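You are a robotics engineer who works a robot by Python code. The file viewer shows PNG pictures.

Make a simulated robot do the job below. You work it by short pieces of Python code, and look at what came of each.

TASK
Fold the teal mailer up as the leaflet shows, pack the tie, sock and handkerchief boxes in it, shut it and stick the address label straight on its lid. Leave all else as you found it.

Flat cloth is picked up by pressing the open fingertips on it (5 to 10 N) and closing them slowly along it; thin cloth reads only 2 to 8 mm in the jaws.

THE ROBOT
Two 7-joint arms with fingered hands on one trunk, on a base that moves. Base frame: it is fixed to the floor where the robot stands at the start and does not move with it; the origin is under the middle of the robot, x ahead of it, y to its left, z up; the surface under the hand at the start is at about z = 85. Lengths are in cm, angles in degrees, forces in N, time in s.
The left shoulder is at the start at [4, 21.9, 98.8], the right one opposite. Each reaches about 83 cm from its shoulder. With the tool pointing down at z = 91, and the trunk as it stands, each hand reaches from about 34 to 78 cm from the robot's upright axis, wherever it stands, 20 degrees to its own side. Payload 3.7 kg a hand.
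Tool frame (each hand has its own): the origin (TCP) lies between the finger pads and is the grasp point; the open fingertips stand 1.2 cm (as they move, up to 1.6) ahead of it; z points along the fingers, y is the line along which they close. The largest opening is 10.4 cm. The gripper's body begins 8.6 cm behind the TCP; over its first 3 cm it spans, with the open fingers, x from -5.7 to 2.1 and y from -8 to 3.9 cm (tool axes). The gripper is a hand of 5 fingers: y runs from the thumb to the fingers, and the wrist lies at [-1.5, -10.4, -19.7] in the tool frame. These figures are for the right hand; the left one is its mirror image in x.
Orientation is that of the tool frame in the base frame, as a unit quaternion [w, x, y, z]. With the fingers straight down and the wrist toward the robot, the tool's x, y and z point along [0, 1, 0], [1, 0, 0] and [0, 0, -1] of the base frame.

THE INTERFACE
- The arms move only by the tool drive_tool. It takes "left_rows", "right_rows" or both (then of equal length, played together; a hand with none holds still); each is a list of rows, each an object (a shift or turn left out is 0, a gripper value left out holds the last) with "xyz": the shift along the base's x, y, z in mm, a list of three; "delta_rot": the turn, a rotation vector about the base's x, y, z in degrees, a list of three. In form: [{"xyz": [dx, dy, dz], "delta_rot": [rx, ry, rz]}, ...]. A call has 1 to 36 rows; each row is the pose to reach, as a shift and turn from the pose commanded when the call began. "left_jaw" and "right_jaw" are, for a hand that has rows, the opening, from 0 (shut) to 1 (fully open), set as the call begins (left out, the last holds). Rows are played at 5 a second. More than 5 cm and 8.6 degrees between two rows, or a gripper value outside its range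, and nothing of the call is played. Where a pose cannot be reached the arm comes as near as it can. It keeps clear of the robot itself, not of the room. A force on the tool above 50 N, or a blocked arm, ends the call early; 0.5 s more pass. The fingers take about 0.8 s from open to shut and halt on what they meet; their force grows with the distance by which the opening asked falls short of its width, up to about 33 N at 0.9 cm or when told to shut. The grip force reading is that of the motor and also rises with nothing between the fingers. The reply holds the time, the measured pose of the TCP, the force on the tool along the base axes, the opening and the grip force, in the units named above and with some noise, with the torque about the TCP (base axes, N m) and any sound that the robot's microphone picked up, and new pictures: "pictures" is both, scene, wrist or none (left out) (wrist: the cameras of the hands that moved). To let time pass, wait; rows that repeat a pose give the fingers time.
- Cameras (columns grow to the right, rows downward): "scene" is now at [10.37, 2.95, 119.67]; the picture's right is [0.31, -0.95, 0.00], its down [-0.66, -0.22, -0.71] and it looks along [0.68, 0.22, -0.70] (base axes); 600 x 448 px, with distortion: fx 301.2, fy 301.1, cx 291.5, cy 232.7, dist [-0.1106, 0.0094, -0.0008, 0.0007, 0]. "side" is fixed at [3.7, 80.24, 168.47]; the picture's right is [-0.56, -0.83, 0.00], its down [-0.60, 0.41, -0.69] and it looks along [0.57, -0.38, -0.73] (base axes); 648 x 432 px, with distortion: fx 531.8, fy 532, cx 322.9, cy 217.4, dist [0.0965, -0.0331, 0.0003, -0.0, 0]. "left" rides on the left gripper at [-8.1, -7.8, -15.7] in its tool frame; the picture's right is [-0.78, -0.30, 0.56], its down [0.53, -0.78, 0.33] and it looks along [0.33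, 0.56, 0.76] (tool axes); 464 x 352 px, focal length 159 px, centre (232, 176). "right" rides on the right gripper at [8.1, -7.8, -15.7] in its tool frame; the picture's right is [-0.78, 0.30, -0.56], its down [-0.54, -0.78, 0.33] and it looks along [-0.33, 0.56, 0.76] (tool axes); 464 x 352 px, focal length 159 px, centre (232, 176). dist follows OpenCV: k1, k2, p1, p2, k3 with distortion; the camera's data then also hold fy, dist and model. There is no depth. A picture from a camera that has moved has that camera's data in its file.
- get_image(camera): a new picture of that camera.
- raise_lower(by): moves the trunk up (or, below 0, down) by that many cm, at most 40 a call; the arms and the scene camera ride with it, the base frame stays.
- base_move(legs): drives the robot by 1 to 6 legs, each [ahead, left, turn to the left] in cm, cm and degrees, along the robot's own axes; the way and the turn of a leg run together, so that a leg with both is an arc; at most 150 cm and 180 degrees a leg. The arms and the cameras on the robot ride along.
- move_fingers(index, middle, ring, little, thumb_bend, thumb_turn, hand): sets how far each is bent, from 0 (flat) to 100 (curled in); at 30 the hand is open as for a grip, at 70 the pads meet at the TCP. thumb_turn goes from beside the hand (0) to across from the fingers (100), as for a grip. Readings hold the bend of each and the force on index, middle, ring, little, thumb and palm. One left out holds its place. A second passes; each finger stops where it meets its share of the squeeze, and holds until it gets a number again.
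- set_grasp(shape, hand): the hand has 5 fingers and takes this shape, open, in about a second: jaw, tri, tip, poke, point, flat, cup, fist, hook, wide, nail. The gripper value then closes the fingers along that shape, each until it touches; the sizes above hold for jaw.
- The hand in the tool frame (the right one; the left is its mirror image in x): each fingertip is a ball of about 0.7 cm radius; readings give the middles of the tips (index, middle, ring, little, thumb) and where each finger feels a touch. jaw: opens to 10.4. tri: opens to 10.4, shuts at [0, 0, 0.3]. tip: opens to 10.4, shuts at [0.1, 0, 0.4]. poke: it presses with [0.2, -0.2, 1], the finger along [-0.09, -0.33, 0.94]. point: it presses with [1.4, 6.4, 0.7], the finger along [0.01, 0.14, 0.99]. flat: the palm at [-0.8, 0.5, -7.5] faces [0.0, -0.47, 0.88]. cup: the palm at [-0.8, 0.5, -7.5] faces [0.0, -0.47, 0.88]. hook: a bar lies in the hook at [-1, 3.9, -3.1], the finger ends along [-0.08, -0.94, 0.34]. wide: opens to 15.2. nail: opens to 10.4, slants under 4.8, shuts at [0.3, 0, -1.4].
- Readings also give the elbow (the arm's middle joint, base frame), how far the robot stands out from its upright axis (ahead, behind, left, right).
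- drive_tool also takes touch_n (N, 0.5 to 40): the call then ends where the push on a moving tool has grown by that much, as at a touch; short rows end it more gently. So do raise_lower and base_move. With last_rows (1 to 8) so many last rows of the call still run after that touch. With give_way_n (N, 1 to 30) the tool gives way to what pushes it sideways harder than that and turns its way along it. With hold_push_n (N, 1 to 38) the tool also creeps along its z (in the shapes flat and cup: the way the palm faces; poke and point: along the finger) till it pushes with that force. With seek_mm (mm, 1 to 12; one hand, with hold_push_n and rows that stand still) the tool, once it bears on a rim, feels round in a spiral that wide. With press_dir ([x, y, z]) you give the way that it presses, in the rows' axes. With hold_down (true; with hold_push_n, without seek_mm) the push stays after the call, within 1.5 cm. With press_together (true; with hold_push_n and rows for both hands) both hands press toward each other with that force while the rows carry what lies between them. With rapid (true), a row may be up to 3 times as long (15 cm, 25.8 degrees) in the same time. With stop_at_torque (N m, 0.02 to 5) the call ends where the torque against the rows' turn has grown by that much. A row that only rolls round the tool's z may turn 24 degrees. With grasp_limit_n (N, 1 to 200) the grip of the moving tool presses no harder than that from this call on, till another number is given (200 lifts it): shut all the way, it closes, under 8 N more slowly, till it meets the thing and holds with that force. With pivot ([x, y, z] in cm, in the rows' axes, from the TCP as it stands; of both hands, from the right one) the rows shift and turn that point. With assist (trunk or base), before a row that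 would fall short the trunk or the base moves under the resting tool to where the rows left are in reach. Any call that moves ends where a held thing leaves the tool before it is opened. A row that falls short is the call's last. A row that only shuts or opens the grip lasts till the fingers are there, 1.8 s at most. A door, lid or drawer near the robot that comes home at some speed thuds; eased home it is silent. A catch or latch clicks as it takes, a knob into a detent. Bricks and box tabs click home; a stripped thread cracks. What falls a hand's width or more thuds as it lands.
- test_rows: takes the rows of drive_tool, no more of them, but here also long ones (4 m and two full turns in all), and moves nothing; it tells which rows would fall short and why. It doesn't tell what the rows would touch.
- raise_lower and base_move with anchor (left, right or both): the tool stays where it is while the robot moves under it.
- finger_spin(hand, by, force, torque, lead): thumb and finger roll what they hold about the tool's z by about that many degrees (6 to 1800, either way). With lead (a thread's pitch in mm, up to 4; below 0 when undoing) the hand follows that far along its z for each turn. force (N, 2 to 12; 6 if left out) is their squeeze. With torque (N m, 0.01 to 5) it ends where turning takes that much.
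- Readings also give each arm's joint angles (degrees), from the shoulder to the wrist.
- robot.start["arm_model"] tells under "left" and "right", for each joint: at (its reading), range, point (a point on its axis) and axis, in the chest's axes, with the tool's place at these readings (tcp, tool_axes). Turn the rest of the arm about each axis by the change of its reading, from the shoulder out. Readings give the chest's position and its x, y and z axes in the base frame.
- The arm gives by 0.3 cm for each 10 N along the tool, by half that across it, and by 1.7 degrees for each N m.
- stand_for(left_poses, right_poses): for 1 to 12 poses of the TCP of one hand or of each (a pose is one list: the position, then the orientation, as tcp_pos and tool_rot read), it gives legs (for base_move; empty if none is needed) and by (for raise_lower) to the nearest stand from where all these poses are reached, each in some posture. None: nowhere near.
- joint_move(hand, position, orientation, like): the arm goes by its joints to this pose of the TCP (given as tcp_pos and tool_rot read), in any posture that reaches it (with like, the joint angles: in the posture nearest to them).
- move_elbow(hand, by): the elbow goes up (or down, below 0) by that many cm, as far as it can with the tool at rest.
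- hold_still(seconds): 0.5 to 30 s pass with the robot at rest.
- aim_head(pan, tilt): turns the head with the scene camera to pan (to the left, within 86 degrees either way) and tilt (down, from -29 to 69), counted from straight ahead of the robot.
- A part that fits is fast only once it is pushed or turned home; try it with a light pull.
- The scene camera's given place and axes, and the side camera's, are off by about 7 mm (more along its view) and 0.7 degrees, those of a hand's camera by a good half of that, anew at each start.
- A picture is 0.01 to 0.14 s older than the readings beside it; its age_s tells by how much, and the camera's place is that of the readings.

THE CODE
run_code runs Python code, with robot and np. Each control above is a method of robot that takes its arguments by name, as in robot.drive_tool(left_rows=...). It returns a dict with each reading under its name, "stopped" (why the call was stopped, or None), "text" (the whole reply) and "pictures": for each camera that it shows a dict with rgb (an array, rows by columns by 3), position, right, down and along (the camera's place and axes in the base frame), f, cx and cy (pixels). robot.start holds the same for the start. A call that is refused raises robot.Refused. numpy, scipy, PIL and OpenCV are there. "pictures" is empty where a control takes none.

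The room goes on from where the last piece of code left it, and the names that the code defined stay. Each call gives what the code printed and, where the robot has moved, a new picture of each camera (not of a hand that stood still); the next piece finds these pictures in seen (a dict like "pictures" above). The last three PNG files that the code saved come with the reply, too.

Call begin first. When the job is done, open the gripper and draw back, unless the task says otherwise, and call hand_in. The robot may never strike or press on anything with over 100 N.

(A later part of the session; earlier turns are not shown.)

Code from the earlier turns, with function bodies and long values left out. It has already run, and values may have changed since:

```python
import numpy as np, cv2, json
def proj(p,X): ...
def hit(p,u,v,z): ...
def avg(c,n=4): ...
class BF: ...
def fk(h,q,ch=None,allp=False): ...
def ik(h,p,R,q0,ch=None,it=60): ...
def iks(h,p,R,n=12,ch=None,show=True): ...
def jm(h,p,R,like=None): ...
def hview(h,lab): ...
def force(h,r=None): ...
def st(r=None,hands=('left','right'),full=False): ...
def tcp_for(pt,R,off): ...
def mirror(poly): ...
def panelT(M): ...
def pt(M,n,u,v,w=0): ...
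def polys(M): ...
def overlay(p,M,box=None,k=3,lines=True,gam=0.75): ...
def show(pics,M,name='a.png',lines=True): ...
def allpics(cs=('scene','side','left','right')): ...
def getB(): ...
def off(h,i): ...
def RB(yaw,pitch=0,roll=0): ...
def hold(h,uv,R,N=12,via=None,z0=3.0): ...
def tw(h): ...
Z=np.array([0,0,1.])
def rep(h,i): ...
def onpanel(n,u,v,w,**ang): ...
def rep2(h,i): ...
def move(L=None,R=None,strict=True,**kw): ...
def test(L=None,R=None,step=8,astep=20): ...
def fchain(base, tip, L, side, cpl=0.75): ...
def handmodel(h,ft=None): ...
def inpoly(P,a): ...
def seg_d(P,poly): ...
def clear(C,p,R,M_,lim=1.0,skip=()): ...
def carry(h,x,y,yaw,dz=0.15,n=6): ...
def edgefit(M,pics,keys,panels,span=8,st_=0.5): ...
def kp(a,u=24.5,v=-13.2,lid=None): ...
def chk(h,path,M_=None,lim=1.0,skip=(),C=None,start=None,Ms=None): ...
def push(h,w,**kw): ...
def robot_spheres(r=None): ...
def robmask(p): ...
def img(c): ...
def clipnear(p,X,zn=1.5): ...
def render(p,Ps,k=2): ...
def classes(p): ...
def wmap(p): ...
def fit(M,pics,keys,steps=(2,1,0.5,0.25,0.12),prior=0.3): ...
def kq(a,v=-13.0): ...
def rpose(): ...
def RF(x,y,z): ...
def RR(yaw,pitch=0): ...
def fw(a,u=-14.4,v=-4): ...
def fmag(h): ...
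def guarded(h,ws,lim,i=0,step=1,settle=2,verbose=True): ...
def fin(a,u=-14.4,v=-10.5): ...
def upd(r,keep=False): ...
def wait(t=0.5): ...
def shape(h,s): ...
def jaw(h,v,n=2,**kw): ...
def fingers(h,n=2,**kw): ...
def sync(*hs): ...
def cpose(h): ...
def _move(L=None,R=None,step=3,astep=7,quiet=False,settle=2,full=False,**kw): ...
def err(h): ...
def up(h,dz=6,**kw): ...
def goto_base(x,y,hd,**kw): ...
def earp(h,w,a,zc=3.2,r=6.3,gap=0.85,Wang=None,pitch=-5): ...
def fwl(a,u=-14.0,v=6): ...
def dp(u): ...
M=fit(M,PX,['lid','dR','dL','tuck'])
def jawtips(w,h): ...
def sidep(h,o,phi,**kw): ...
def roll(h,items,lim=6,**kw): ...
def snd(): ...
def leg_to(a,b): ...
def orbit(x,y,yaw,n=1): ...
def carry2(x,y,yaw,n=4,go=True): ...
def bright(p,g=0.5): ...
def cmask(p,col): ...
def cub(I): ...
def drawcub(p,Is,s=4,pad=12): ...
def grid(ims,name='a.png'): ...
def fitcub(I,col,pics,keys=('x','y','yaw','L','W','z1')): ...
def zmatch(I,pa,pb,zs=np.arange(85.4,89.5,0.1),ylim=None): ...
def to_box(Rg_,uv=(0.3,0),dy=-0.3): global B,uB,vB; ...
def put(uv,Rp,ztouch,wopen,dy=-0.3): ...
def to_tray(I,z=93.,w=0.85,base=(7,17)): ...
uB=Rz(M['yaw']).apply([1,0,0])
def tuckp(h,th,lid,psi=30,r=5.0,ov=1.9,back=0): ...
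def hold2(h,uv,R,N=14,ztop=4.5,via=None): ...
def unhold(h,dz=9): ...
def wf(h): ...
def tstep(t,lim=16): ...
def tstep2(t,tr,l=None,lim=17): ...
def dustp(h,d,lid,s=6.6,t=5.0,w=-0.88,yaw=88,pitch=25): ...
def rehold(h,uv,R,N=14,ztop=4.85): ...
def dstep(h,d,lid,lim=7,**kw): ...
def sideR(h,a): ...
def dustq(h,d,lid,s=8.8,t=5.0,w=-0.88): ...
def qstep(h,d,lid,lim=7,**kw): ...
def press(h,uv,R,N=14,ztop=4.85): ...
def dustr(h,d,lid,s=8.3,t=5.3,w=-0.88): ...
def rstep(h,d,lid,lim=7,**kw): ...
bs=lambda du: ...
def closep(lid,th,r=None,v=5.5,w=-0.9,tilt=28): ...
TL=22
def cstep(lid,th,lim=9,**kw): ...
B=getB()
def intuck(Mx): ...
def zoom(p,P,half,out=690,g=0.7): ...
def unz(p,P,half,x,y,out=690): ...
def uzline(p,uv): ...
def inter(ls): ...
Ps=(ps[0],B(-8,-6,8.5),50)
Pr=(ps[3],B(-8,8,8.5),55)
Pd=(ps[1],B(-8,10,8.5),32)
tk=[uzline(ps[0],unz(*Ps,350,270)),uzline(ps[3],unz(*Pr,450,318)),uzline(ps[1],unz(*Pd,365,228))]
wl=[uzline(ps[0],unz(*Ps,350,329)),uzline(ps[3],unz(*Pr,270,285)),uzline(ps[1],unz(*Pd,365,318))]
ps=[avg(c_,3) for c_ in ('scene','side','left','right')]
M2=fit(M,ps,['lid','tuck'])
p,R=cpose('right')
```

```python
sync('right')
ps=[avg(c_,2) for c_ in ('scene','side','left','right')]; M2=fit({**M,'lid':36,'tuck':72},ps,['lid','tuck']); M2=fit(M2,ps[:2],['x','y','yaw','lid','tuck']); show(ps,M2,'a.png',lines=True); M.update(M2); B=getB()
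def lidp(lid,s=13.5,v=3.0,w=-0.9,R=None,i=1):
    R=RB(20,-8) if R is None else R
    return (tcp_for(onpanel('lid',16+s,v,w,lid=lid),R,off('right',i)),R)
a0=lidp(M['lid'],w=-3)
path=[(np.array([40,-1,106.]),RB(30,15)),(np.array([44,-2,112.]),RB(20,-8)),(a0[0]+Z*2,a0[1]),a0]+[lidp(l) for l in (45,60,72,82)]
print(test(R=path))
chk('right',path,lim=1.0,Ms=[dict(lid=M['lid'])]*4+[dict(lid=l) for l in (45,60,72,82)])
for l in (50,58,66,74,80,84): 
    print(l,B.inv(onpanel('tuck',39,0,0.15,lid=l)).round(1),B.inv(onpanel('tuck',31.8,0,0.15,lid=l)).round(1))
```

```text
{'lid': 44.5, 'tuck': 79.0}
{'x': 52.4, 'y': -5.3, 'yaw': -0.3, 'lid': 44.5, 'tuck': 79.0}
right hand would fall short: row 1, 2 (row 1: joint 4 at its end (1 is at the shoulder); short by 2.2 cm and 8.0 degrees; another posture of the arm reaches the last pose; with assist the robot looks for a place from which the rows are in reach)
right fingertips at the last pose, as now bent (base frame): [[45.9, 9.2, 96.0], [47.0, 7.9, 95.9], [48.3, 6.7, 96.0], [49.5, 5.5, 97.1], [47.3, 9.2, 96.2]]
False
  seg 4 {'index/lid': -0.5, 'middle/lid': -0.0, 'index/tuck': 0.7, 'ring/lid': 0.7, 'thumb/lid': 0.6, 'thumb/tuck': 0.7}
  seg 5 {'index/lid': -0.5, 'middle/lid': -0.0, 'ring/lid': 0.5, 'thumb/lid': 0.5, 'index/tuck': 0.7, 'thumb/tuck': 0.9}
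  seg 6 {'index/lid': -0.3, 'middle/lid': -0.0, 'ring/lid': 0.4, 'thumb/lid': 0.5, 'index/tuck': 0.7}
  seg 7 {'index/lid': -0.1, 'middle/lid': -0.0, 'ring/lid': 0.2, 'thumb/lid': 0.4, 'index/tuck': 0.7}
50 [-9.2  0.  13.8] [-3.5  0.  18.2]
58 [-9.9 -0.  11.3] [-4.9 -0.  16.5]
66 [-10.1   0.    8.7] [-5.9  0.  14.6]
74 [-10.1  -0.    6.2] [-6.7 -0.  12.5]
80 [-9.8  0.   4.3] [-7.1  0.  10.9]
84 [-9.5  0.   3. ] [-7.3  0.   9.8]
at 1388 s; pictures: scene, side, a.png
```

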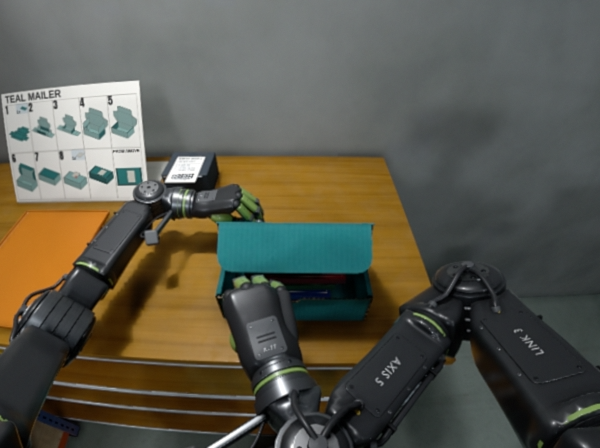

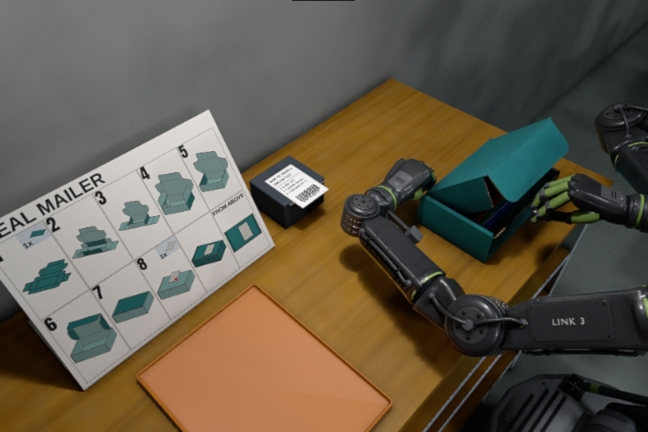

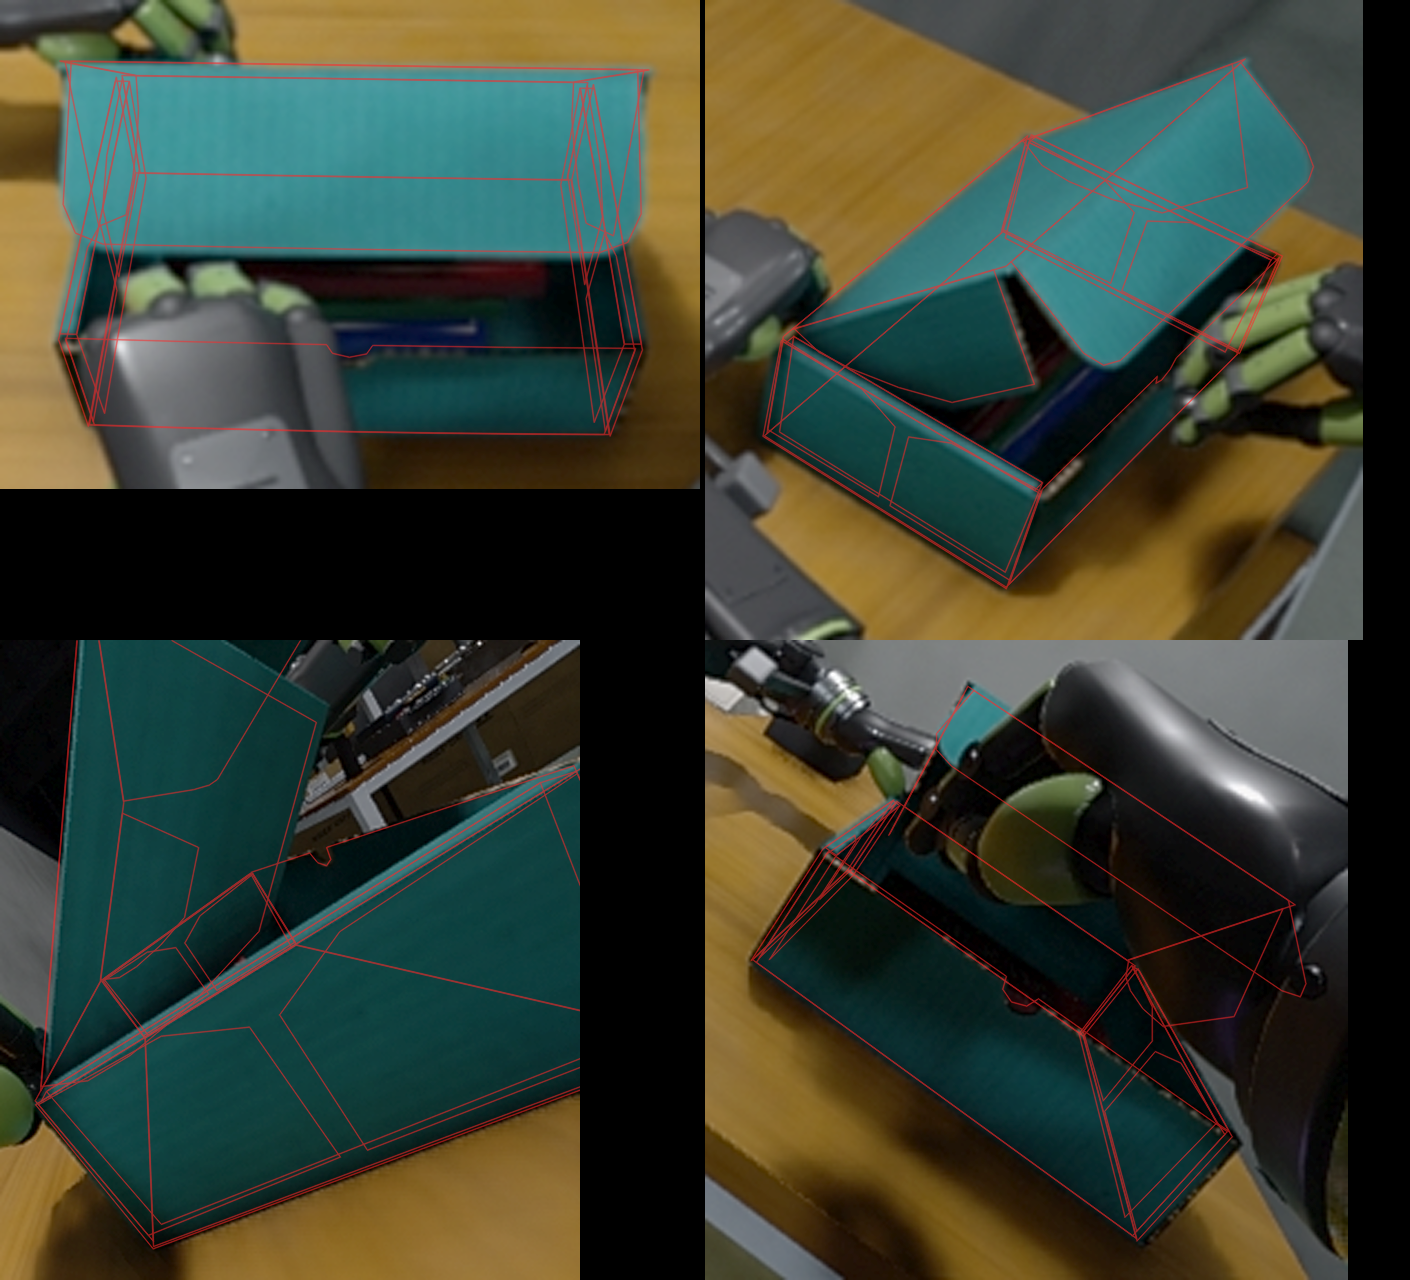

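```python
RL=RB(8,-10)
a0=lidp(M['lid'],w=-3,R=RL,s=13)
path=[(np.array([39.5,7,102.]),RB(20,25)),(np.array([43,7,110.]),RB(12,0)),(a0[0]+Z*2,RL),a0]+[lidp(l,R=RL,s=13) for l in (45,60,70,77)]
ok=test(R=path)
chk('right',path,lim=1.0,Ms=[dict(lid=M['lid'])]*4+[dict(lid=l) for l in (45,60,70,77)])
if ok:
    move(R=path[:4],step=2,full=True)
    for l in (46,54,62,69,74,77):
        push('right',lidp(l,R=RL,s=13),step=0.6,settle=2); print(l,end=' '); rep2('right',1)
        if wf('right')>5: break
    ps=[avg(c_,2) for c_ in ('scene','side','left','right')]; M2=fit({**M,'lid':l},ps[:2],['x','y','yaw','lid','tuck']); show(ps,M2,'a.png',lines=True)
```

```text
right hand would fall short: row 2, 3, 4, 5, 6, 7, 8, 9, 10, 11 (row 2: the arm would meet the robot's body; short by 0.4 cm and 2.0 degrees; another posture of the arm reaches the last pose; with assist the robot looks for a place from which the rows are in reach)
right fingertips at the last pose, as now bent (base frame): [[47.0, 9.5, 97.0], [47.8, 8.0, 96.9], [48.8, 6.6, 97.0], [49.7, 5.2, 98.1], [48.4, 9.3, 97.2]]
  seg 4 {'index/lid': -0.3, 'middle/lid': -0.0, 'ring/lid': 0.5, 'thumb/lid': 0.7}
  seg 5 {'index/lid': -0.3, 'middle/lid': -0.0, 'ring/lid': 0.4, 'thumb/lid': 0.6}
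  seg 6 {'index/lid': -0.1, 'middle/lid': -0.0, 'ring/lid': 0.3, 'thumb/lid': 0.5}
  seg 7 {'index/lid': -0.0, 'middle/lid': -0.0, 'ring/lid': 0.2, 'thumb/lid': 0.4}
at 1388 s; pictures: scene, side
```

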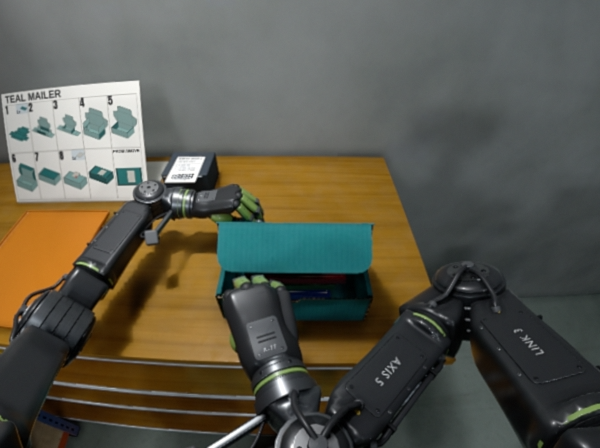

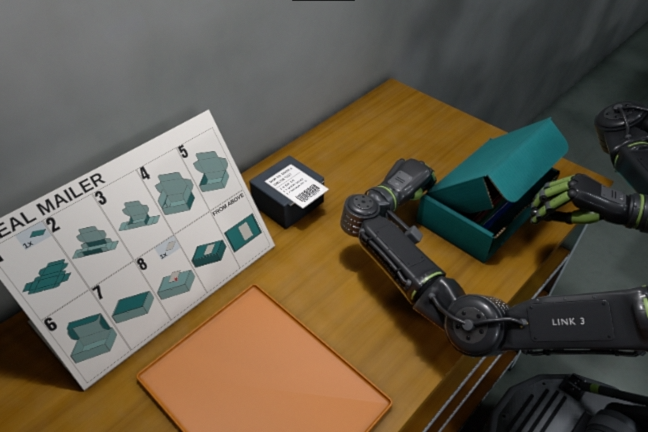

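```python
x0,y0,h0=rpose(); goto_base(x0-4,y0+1,h0,anchor='both'); sync('left'); sync('right'); st(full=True)
path=[(np.array([39.5,3,104.]),RB(25,20)),(np.array([43,2,110.]),RB(15,0)),(a0[0]+Z*2,RL),a0]+[lidp(l,R=RL,s=13) for l in (45,60,70,77)]
ok=test(R=path)
chk('right',path[:4],lim=1.0)
```

```text
base [ 2.  -4.3  0.1] None chest z 114.66
left p [62.05  2.41 90.59] z [ 0.01 -0.71 -0.71] y [ 0.   -0.71  0.71] F [-0.1  0.3 -0.2] w 0.0 ff [0.0, 0.1, 0.0, 0.0, 0.0, 0.0]
   j [61.3, 15.3, -39.1, 31.6, 123.2, -83.9, -94.1] elb [ 34.  25. 101.] bend [73.0, 74.0, 71.0, 71.0, 78.0, 100.0] tips [[61.5, 2.8, 90.2], [63.0, 2.8, 90.2], [64.8, 2.2, 90.8], [66.2, 2.9, 91.9], [62.0, 1.7, 92.5]]
right p [39.57  2.8  98.23] z [ 0.66  0.31 -0.69] y [0.66 0.22 0.72] F [0.1 0.1 0.1] w 0.0 ff [0.1, 0.0, 0.0, 0.1, 0.0, 0.0]
   j [66.0, 15.3, -99.8, 137.9, -22.2, -101.5, 87.9] elb [ 35. -33. 102.] bend [73.0, 72.0, 71.0, 71.0, 76.0, 100.0] tips [[39.1, 3.4, 98.0], [40.1, 2.0, 98.1], [40.9, 0.4, 98.3], [40.8, -1.3, 99.3], [40.0, 2.9, 99.1]]
at 1392 s; pictures: scene, side
```

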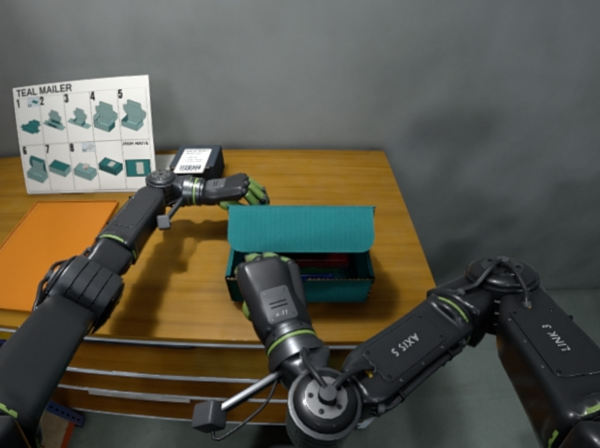

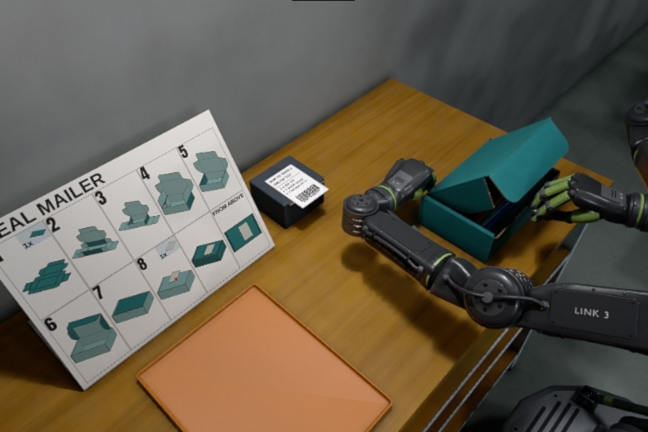

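```python
assert ok
move(R=path[:3],step=2,full=True)
for l in (46,54,62,69,74,77):
    push('right',lidp(l,R=RL,s=13),step=0.6,settle=2); print(l,end=' '); rep2('right',1)
    if wf('right')>5: break
ps=[avg(c_,2) for c_ in ('scene','side','left','right')]; M2=fit({**M,'lid':l},ps[:2],['x','y','yaw','lid','tuck']); show(ps,M2,'a.png',lines=True)
```

```text
right p [ 53.81  -1.23 106.55] z [-0.17 -0.02 -0.99] y [ 0.98  0.14 -0.17] F [ 0.6 -0.1  0. ] w 0.0 ff [0.1, 0.1, 0.0, 0.1, 0.0, 0.1]
   j [99.1, 11.6, -77.3, 84.0, 72.6, -93.1, 62.6] elb [ 37. -31. 120.] bend [73.0, 72.0, 71.0, 71.0, 76.0, 100.0] tips [[53.4, -0.6, 106.6], [53.9, -2.2, 106.4], [54.6, -3.9, 106.4], [55.3, -5.3, 107.6], [54.7, -1.1, 106.7]]
46 [-0.23  2.67 17.61] F [-0.1 -0.1  0. ] [0.0, 0.0, 0.0, 0.1, 0.0, 0.0] None []
54 [-1.51  2.87 16.57] F [ 0.1 -0.   0.2] [0.1, 0.1, 0.1, 0.0, 0.1, 0.1] None []
62 [-2.68  2.94 15.29] F [0.5 0.4 1.1] [0.0, 0.0, 0.0, 0.0, 0.0, 0.0] None []
69 [-3.55  3.   14.11] F [0.2 0.  0.9] [0.0, 0.0, 0.0, 0.1, 0.0, 0.1] None []
74 [-4.04  2.94 12.58] F [ 0.2 -0.2  1.3] [0.1, 0.0, 0.0, 0.0, 0.0, 0.1] None []
77 [-4.29  2.89 12.07] F [0.4 0.4 1.4] [0.1, 0.0, 0.0, 0.0, 0.0, 0.0] None []
{'x': 52.4, 'y': -5.2, 'yaw': 0.2, 'lid': 79.0, 'tuck': 77.0}
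at 1405 s; pictures: scene, right, side, a.png
```

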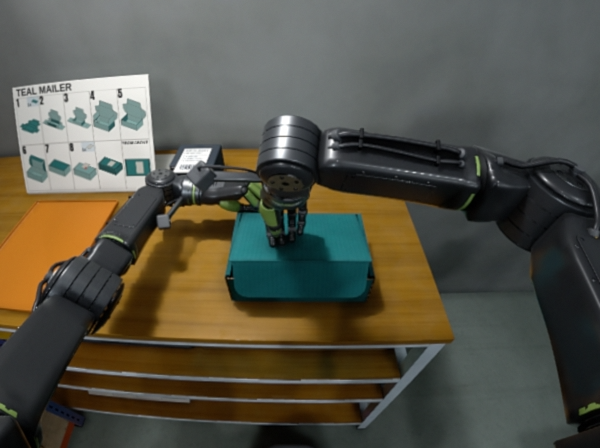

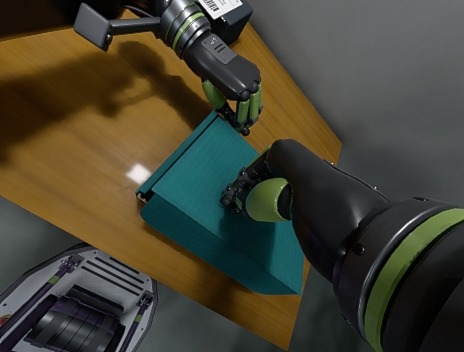

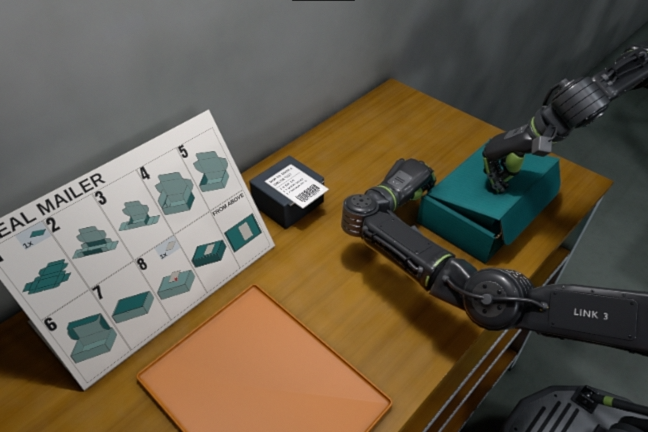

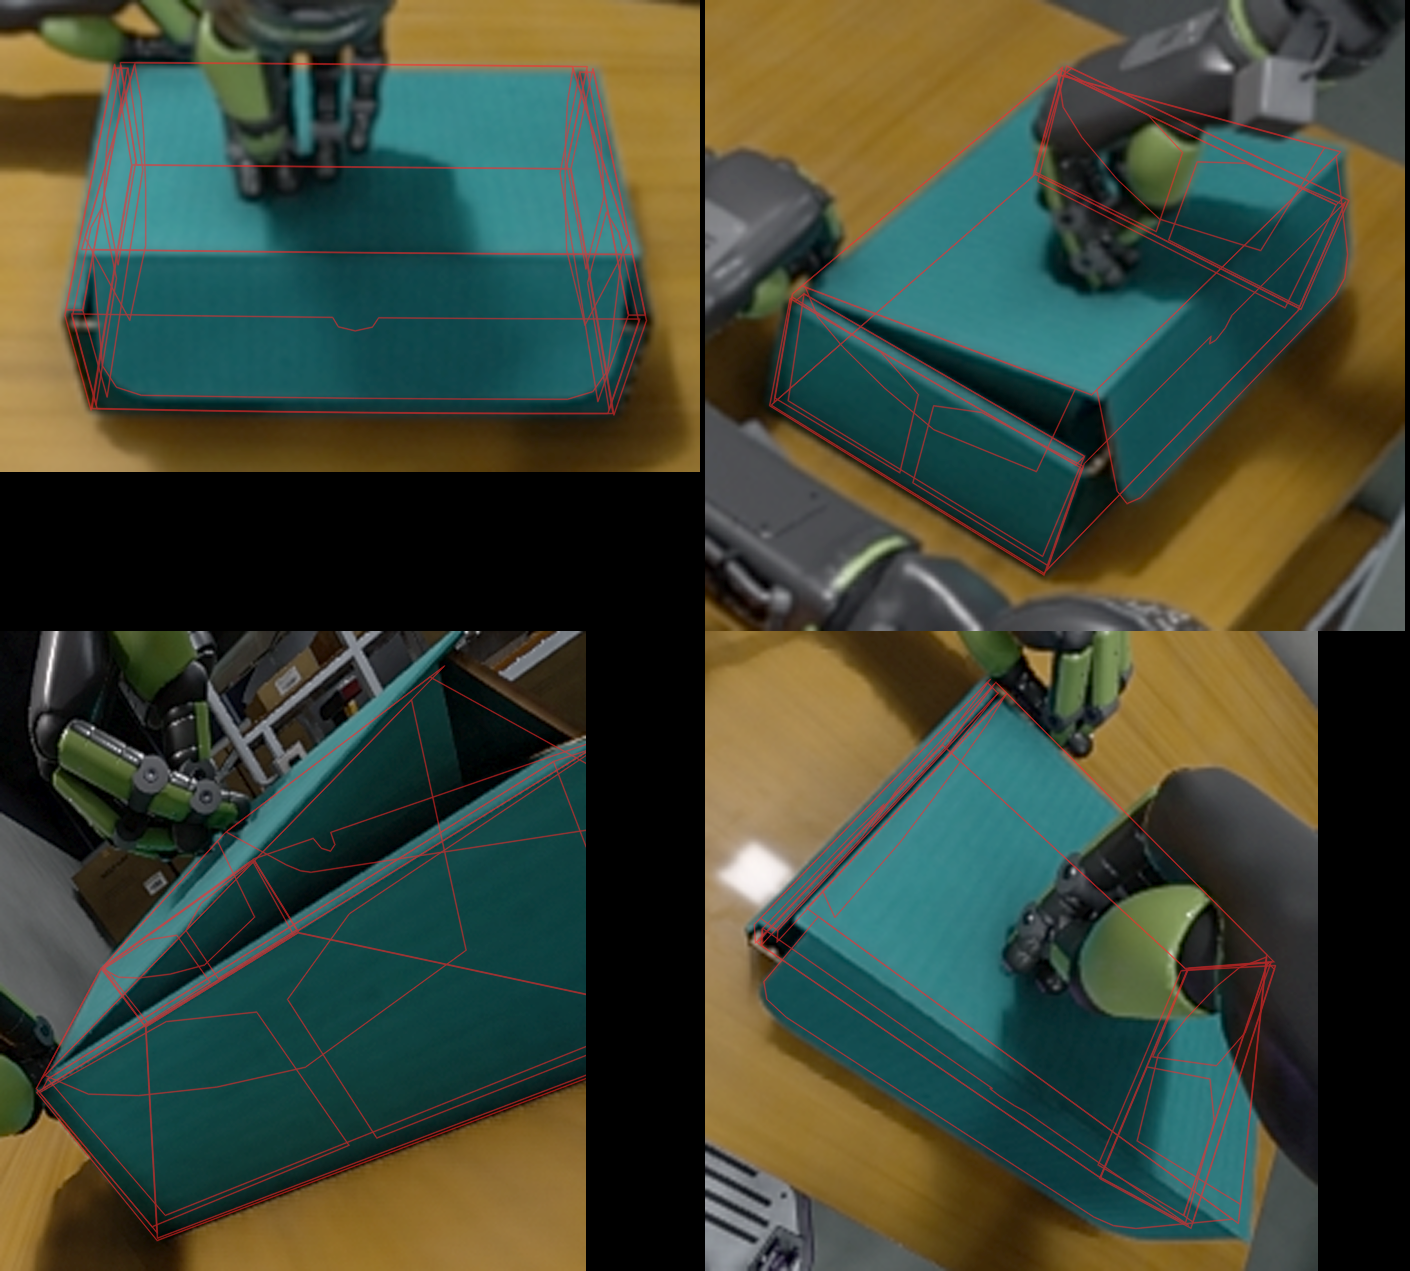

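```python
move(R=[lidp(l,R=RL,s=13) for l in (70,62,55)]+[lidp(52,R=RL,s=13,w=-3)],step=0.8,quiet=True)
ps=[avg(c_,2) for c_ in ('scene','side','left','right')]; M2=fit({**M,'lid':60},ps[:2],['x','y','yaw','lid','tuck']); M2=edgefit(M2,ps,['lid','tuck'],['lid','tuck'],span=4); show(ps,M2,'a.png',lines=True); M.update(M2); B=getB()
print(B.inv(onpanel('tuck',39,0,-0.15)).round(2))
```

```text
{'x': 52.4, 'y': -5.2, 'yaw': 0.1, 'lid': 57.0, 'tuck': 80.0}
edge {'lid': 58.0, 'tuck': 74.5}
[-10.46  -0.    11.92]
at 1408 s; pictures: scene, right, side, a.png
```

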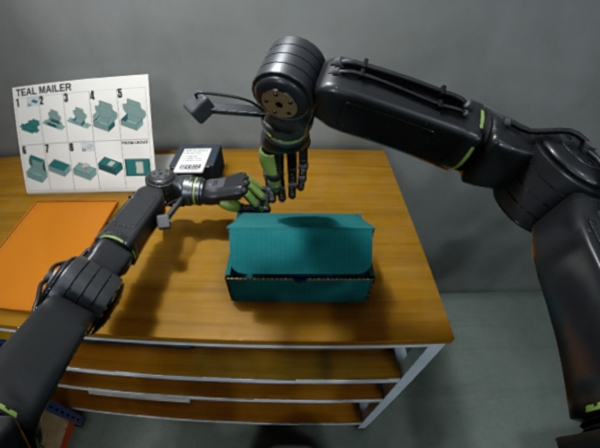

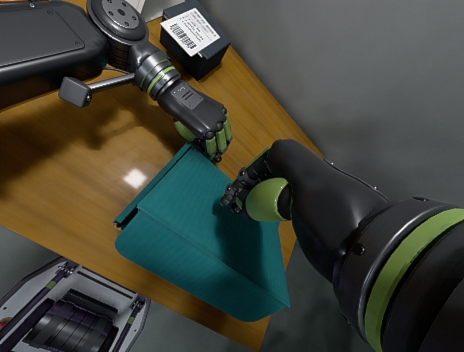

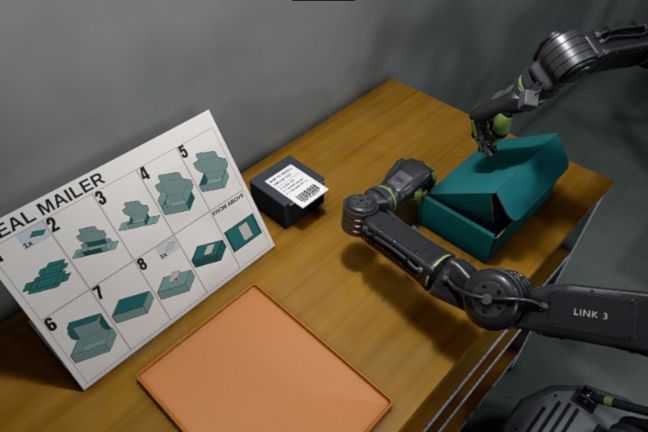

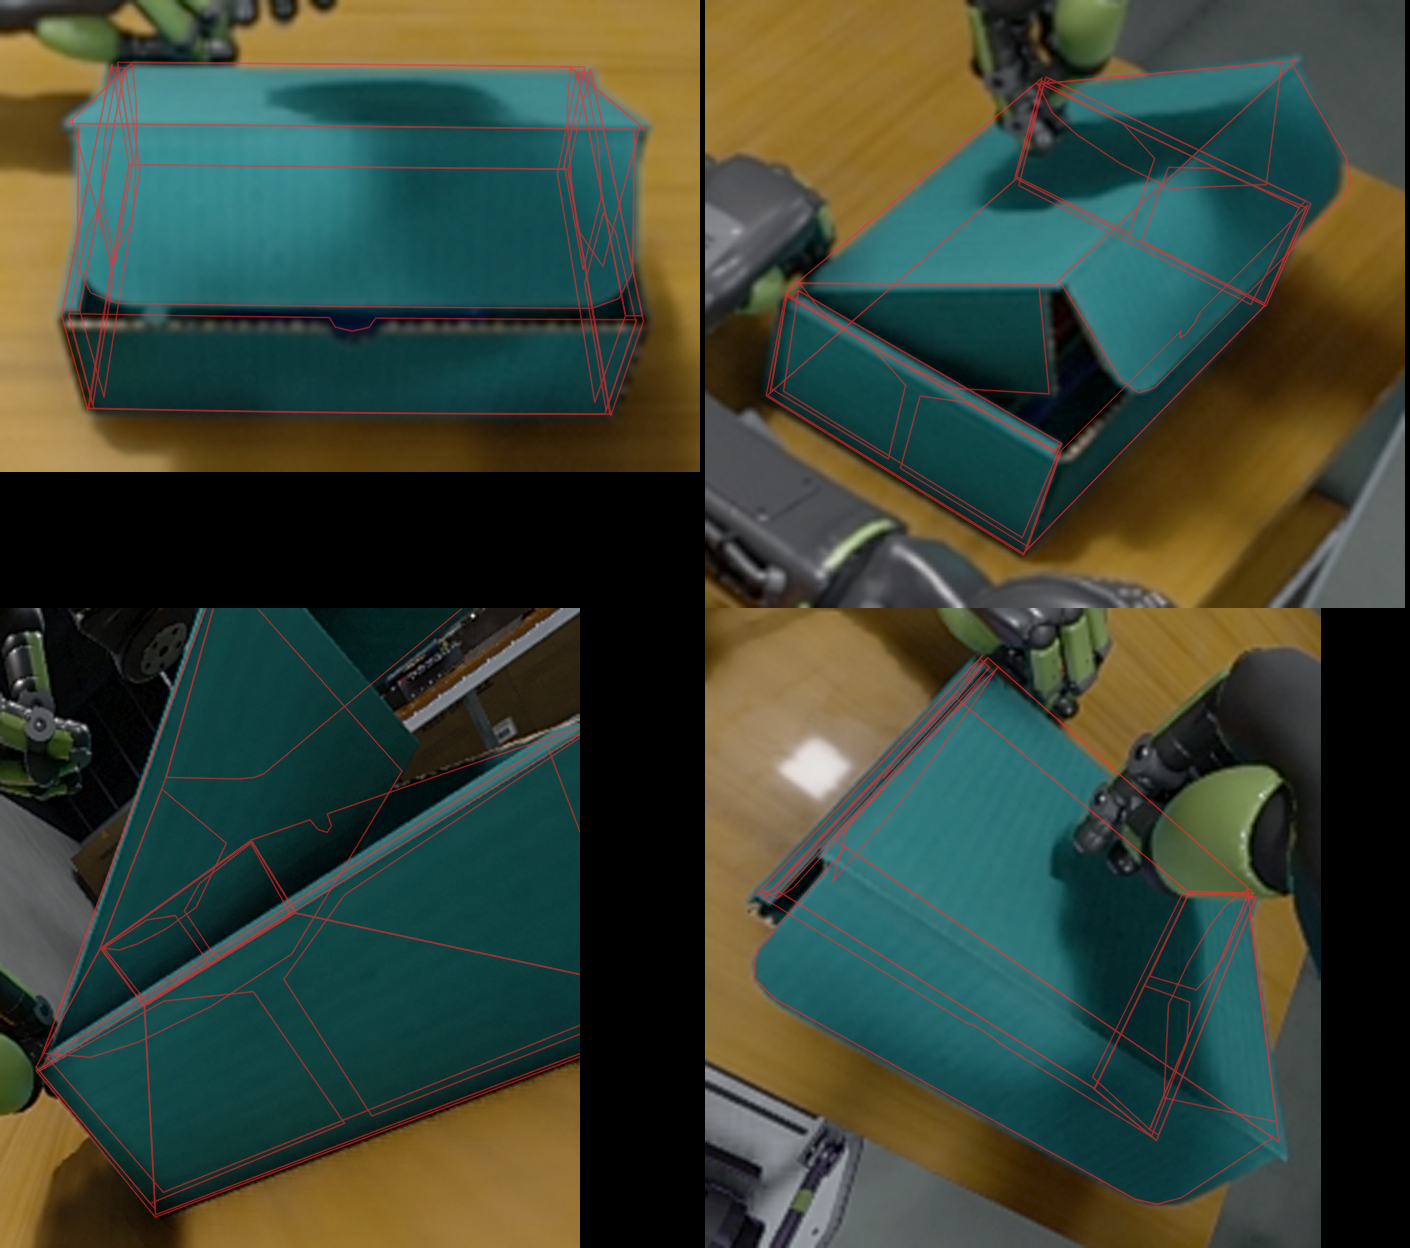

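```python
M.update(lid=57,tuck=78); OR2=off('right',2)
CS=[(57,78),(59.5,85),(60.5,93),(60.5,101)]
s0=closep(57,78,w=-2.8,tilt=TL,r=3.9)
path=[(np.array([44,0,109.]),RB(18,10)),(s0[0]-uB*1.5+Z*2,s0[1]),s0]
ok=test(R=path+[closep(*a,tilt=TL,r=3.9) for a in CS+[(71,101)]]); chk('right',path,lim=1.0)
assert ok
move(R=path,step=2,full=True); OR2=off('right',2)
for a in CS:
    if not cstep(*a,lim=8,r=3.9): break
    print('   left F',force('left').round(1))
ps=[avg(c_,3) for c_ in ('scene','side','left','right')]; M2=fit(M,ps[:2],['lid','tuck']); print(intuck(M2), B.inv(onpanel('tuck',39,0,-0.15,lid=M2['lid'],tuck=M2['tuck'])))
grid([zoom(ps[1],B(-8,10,8.5),32),zoom(ps[3],B(-8,8,8.5),55),zoom(ps[2],B(-8,8,8.5),70),zoom(ps[0],B(-8,-6,8.5),50)])
```

```text
right p [ 41.77   2.96 101.58] z [ 0.4   0.36 -0.84] y [0.88 0.11 0.46] F [ 0.1  0.2 -0.4] w 0.0 ff [0.1, 0.0, 0.0, 0.0, 0.1, 0.0]
   j [88.7, 17.0, -92.2, 135.8, 20.8, -95.3, 110.4] elb [ 37. -34. 113.] bend [73.0, 74.0, 71.0, 71.0, 77.0, 100.0] tips [[41.4, 3.5, 101.5], [41.5, 1.8, 101.1], [42.9, 0.4, 101.0], [42.9, -1.2, 101.8], [42.8, 3.0, 102.6]]
(57, 78) err [ 0.22 -0.05  0.08] [-8.46  5.55 14.67] F [-1.4  0.4  1. ] [0.1, 0.0, 1.6, 0.0, 0.1, 0.1] None []
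   left F [-0.3 -0.1  0.1]
(59.5, 85) err [ 0.27 -0.01  0.26] [-8.5   5.51 13.36] F [-1.3 -0.3  0.9] [0.1, 0.0, 2.0, 0.1, 0.0, 0.0] None []
   left F [ 0.6 -0.   0. ]
(60.5, 93) err [ 0.3  -0.05  0.2 ] [-8.23  5.55 12.75] F [-3.3 -0.4  1.3] [0.1, 0.1, 2.8, 0.0, 0.1, 0.1] None []
   left F [ 1.5 -0.1 -0.2]
(60.5, 101) err [ 0.69 -0.07  0.38] [-8.17  5.57 12.23] F [-3.6 -0.4  1.2] [0.0, 0.0, 4.1, 0.0, 0.1, 0.0] None []
   left F [2.1 0.  0. ]
{'lid': 64.0, 'tuck': 100.5}
[ 3.47  5.57 -1.46] [-7.98  0.    8.29]
at 1415 s; pictures: scene, right, side, a.png
```

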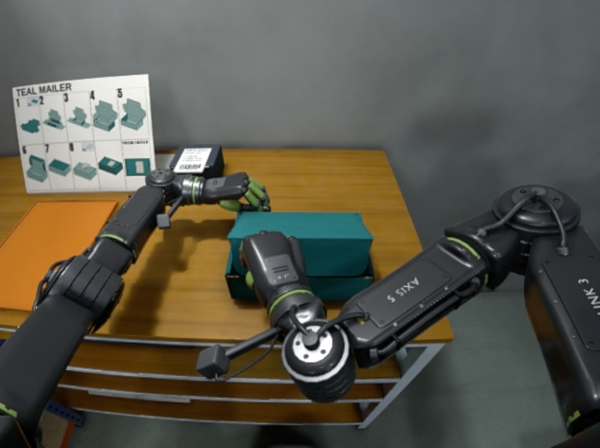

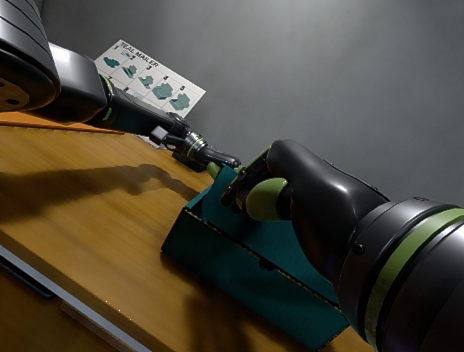

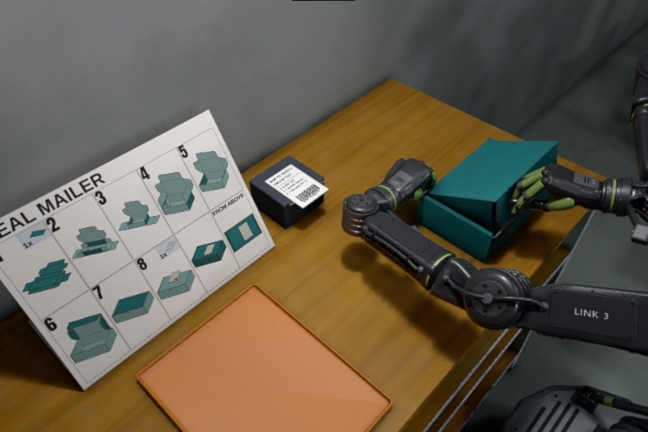

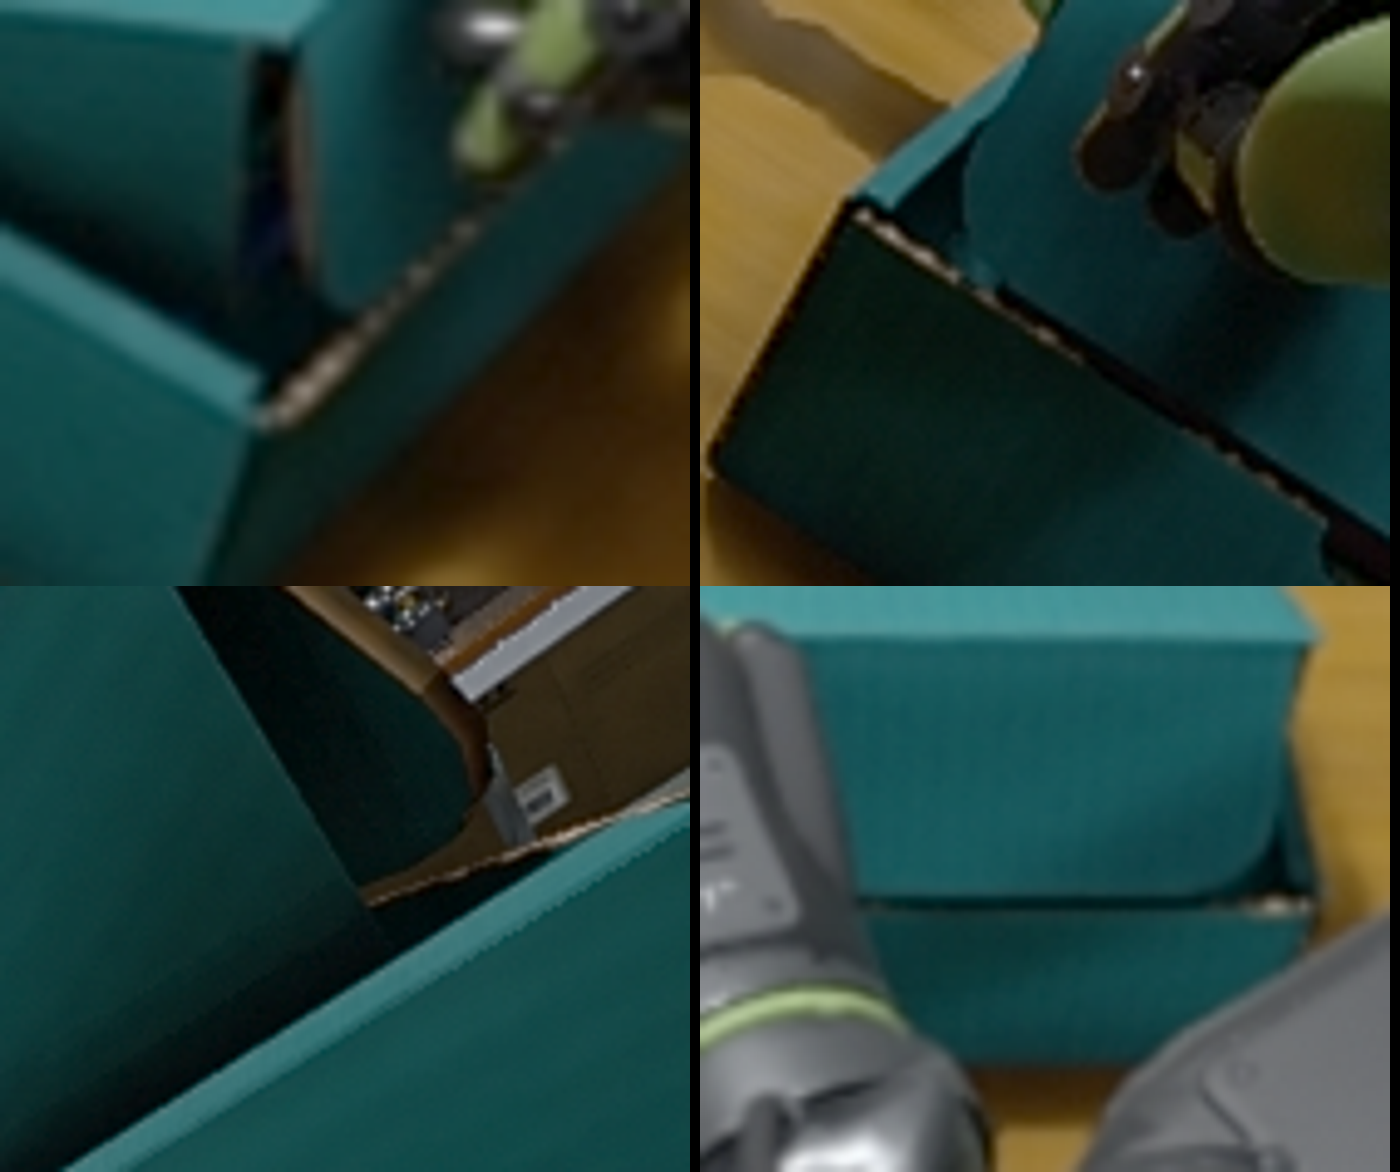

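```python
cstep(60,105.5,lim=8,r=3.9); print('   left F',force('left').round(1))
ps=[avg(c_,3) for c_ in ('scene','side','left','right')]; M2=fit(M,ps[:2],['lid','tuck']); print(intuck(M2), B.inv(onpanel('tuck',39,0,-0.15,lid=M2['lid'],tuck=M2['tuck'])))
grid([zoom(ps[1],B(-8,10,8.5),32),zoom(ps[3],B(-8,8,8.5),55),zoom(ps[2],B(-8,8,8.5),70),zoom(ps[0],B(-8,-6,8.5),50)])
```

```text
(60, 105.5) err [0.58 0.07 0.32] [-7.75  5.43 12.27] F [-5.2 -0.6  2.4] [0.0, 0.1, 5.6, 0.0, 0.0, 0.0] None []
   left F [3.8 0.2 0. ]
{'lid': 63.0, 'tuck': 104.0}
[ 3.53  5.43 -1.27] [-7.55  0.    8.44]
at 1416 s; pictures: scene, right, side, a.png
```

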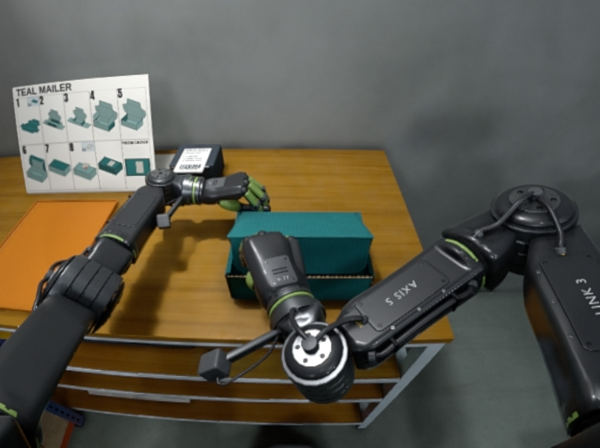

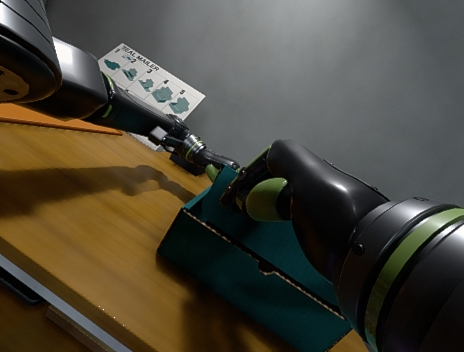

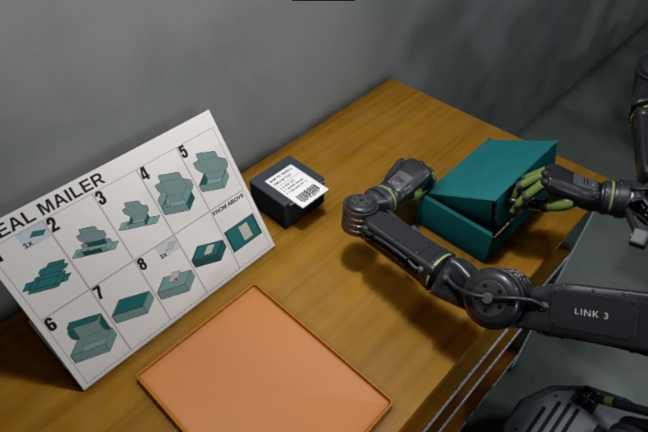

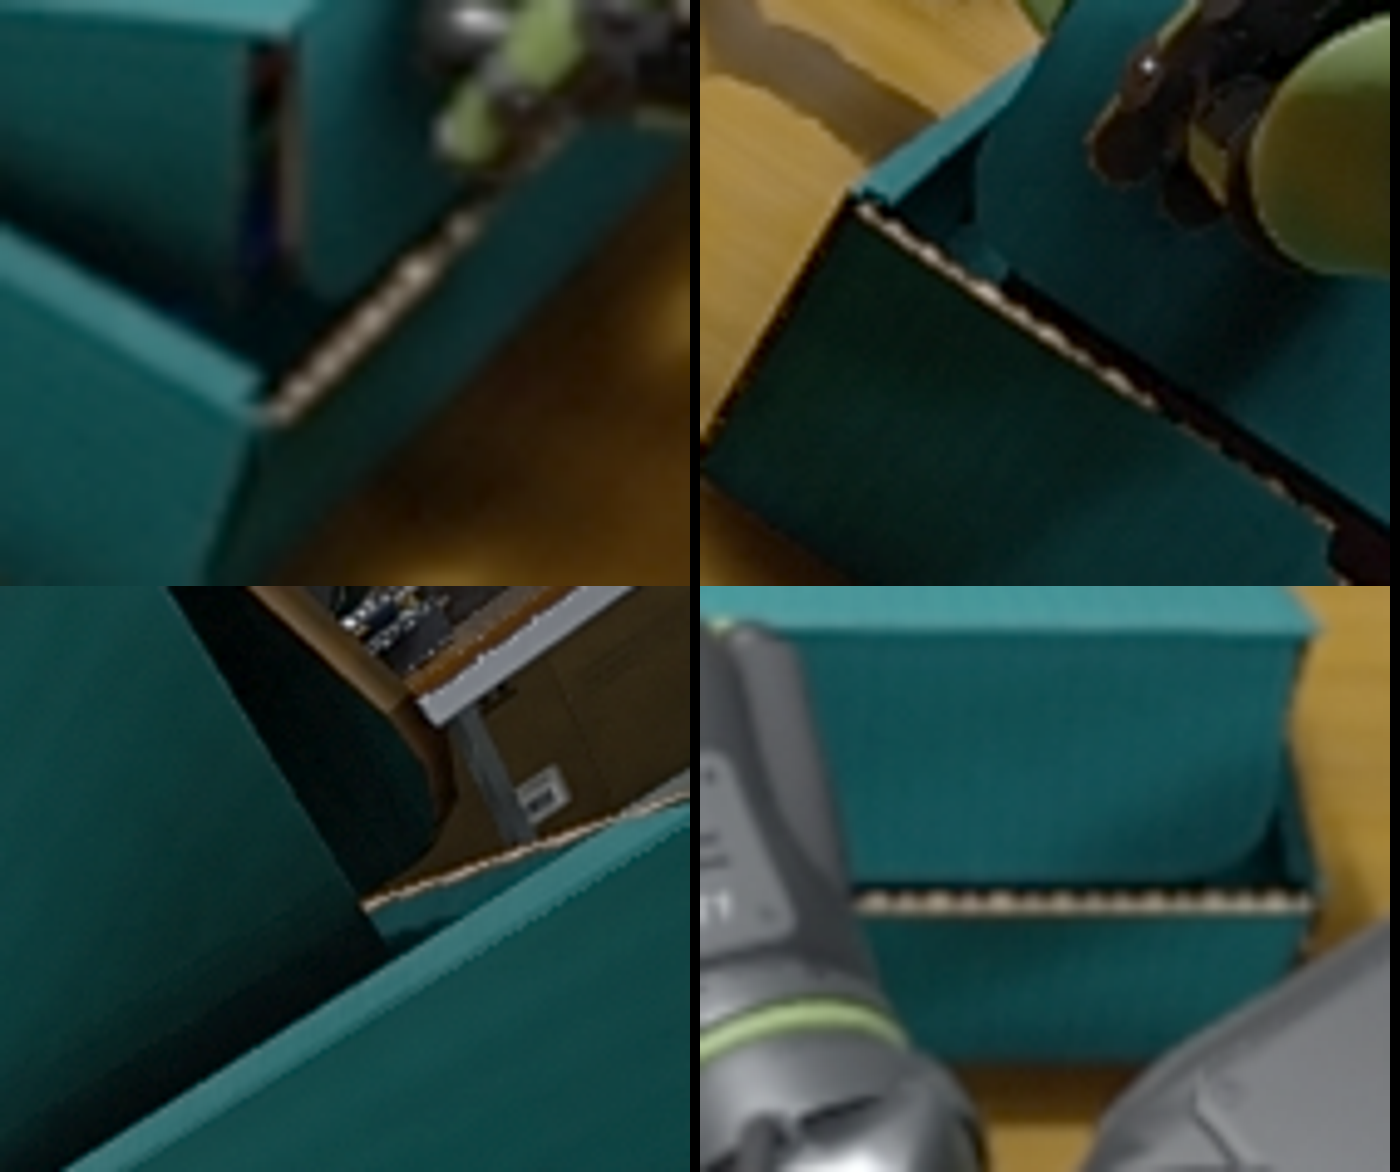

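```python
for a in [(63,105.5),(66,105),(69.5,104)]:
    if not cstep(*a,lim=9,r=3.9): break
    print('   left F',force('left').round(1))
ps=[avg(c_,3) for c_ in ('scene','side','left','right')]; M2=fit(M,ps[:2],['lid']); print(intuck(M2), B.inv(onpanel('tuck',39,0,-0.15,lid=M2['lid'],tuck=M2['tuck'])))
grid([zoom(ps[1],B(-8,10,8.5),32),zoom(ps[3],B(-8,8,8.5),55),zoom(ps[2],B(-8,8,8.5),70),zoom(ps[0],B(-8,-6,8.5),50)])
```

```text
(63, 105.5) err [0.63 0.11 0.27] [-8.02  5.39 11.51] F [-6.7  0.2  2.8] [0.0, 0.0, 6.5, 0.0, 0.0, 0.0] None []
   left F [ 4.6  0.2 -0.4]
(66, 105) err [0.66 0.1  0.23] [-8.26  5.4  10.73] F [-5.6 -1.9  2.2] [0.0, 0.1, 5.8, 0.0, 0.1, 0.0] None []
   left F [ 4.1  0.9 -0.5]
(69.5, 104) err [0.49 0.08 0.38] [-8.3   5.42  9.63] F [-6.3 -1.1  2.3] [0.0, 0.0, 5.8, 0.2, 0.0, 0.0] None []
   left F [ 4.6  0.5 -0.2]
{'lid': 73.5}
[ 3.17  5.42 -1.33] [-7.37 -0.    5.54]
at 1419 s; pictures: scene, right, side, a.png
```

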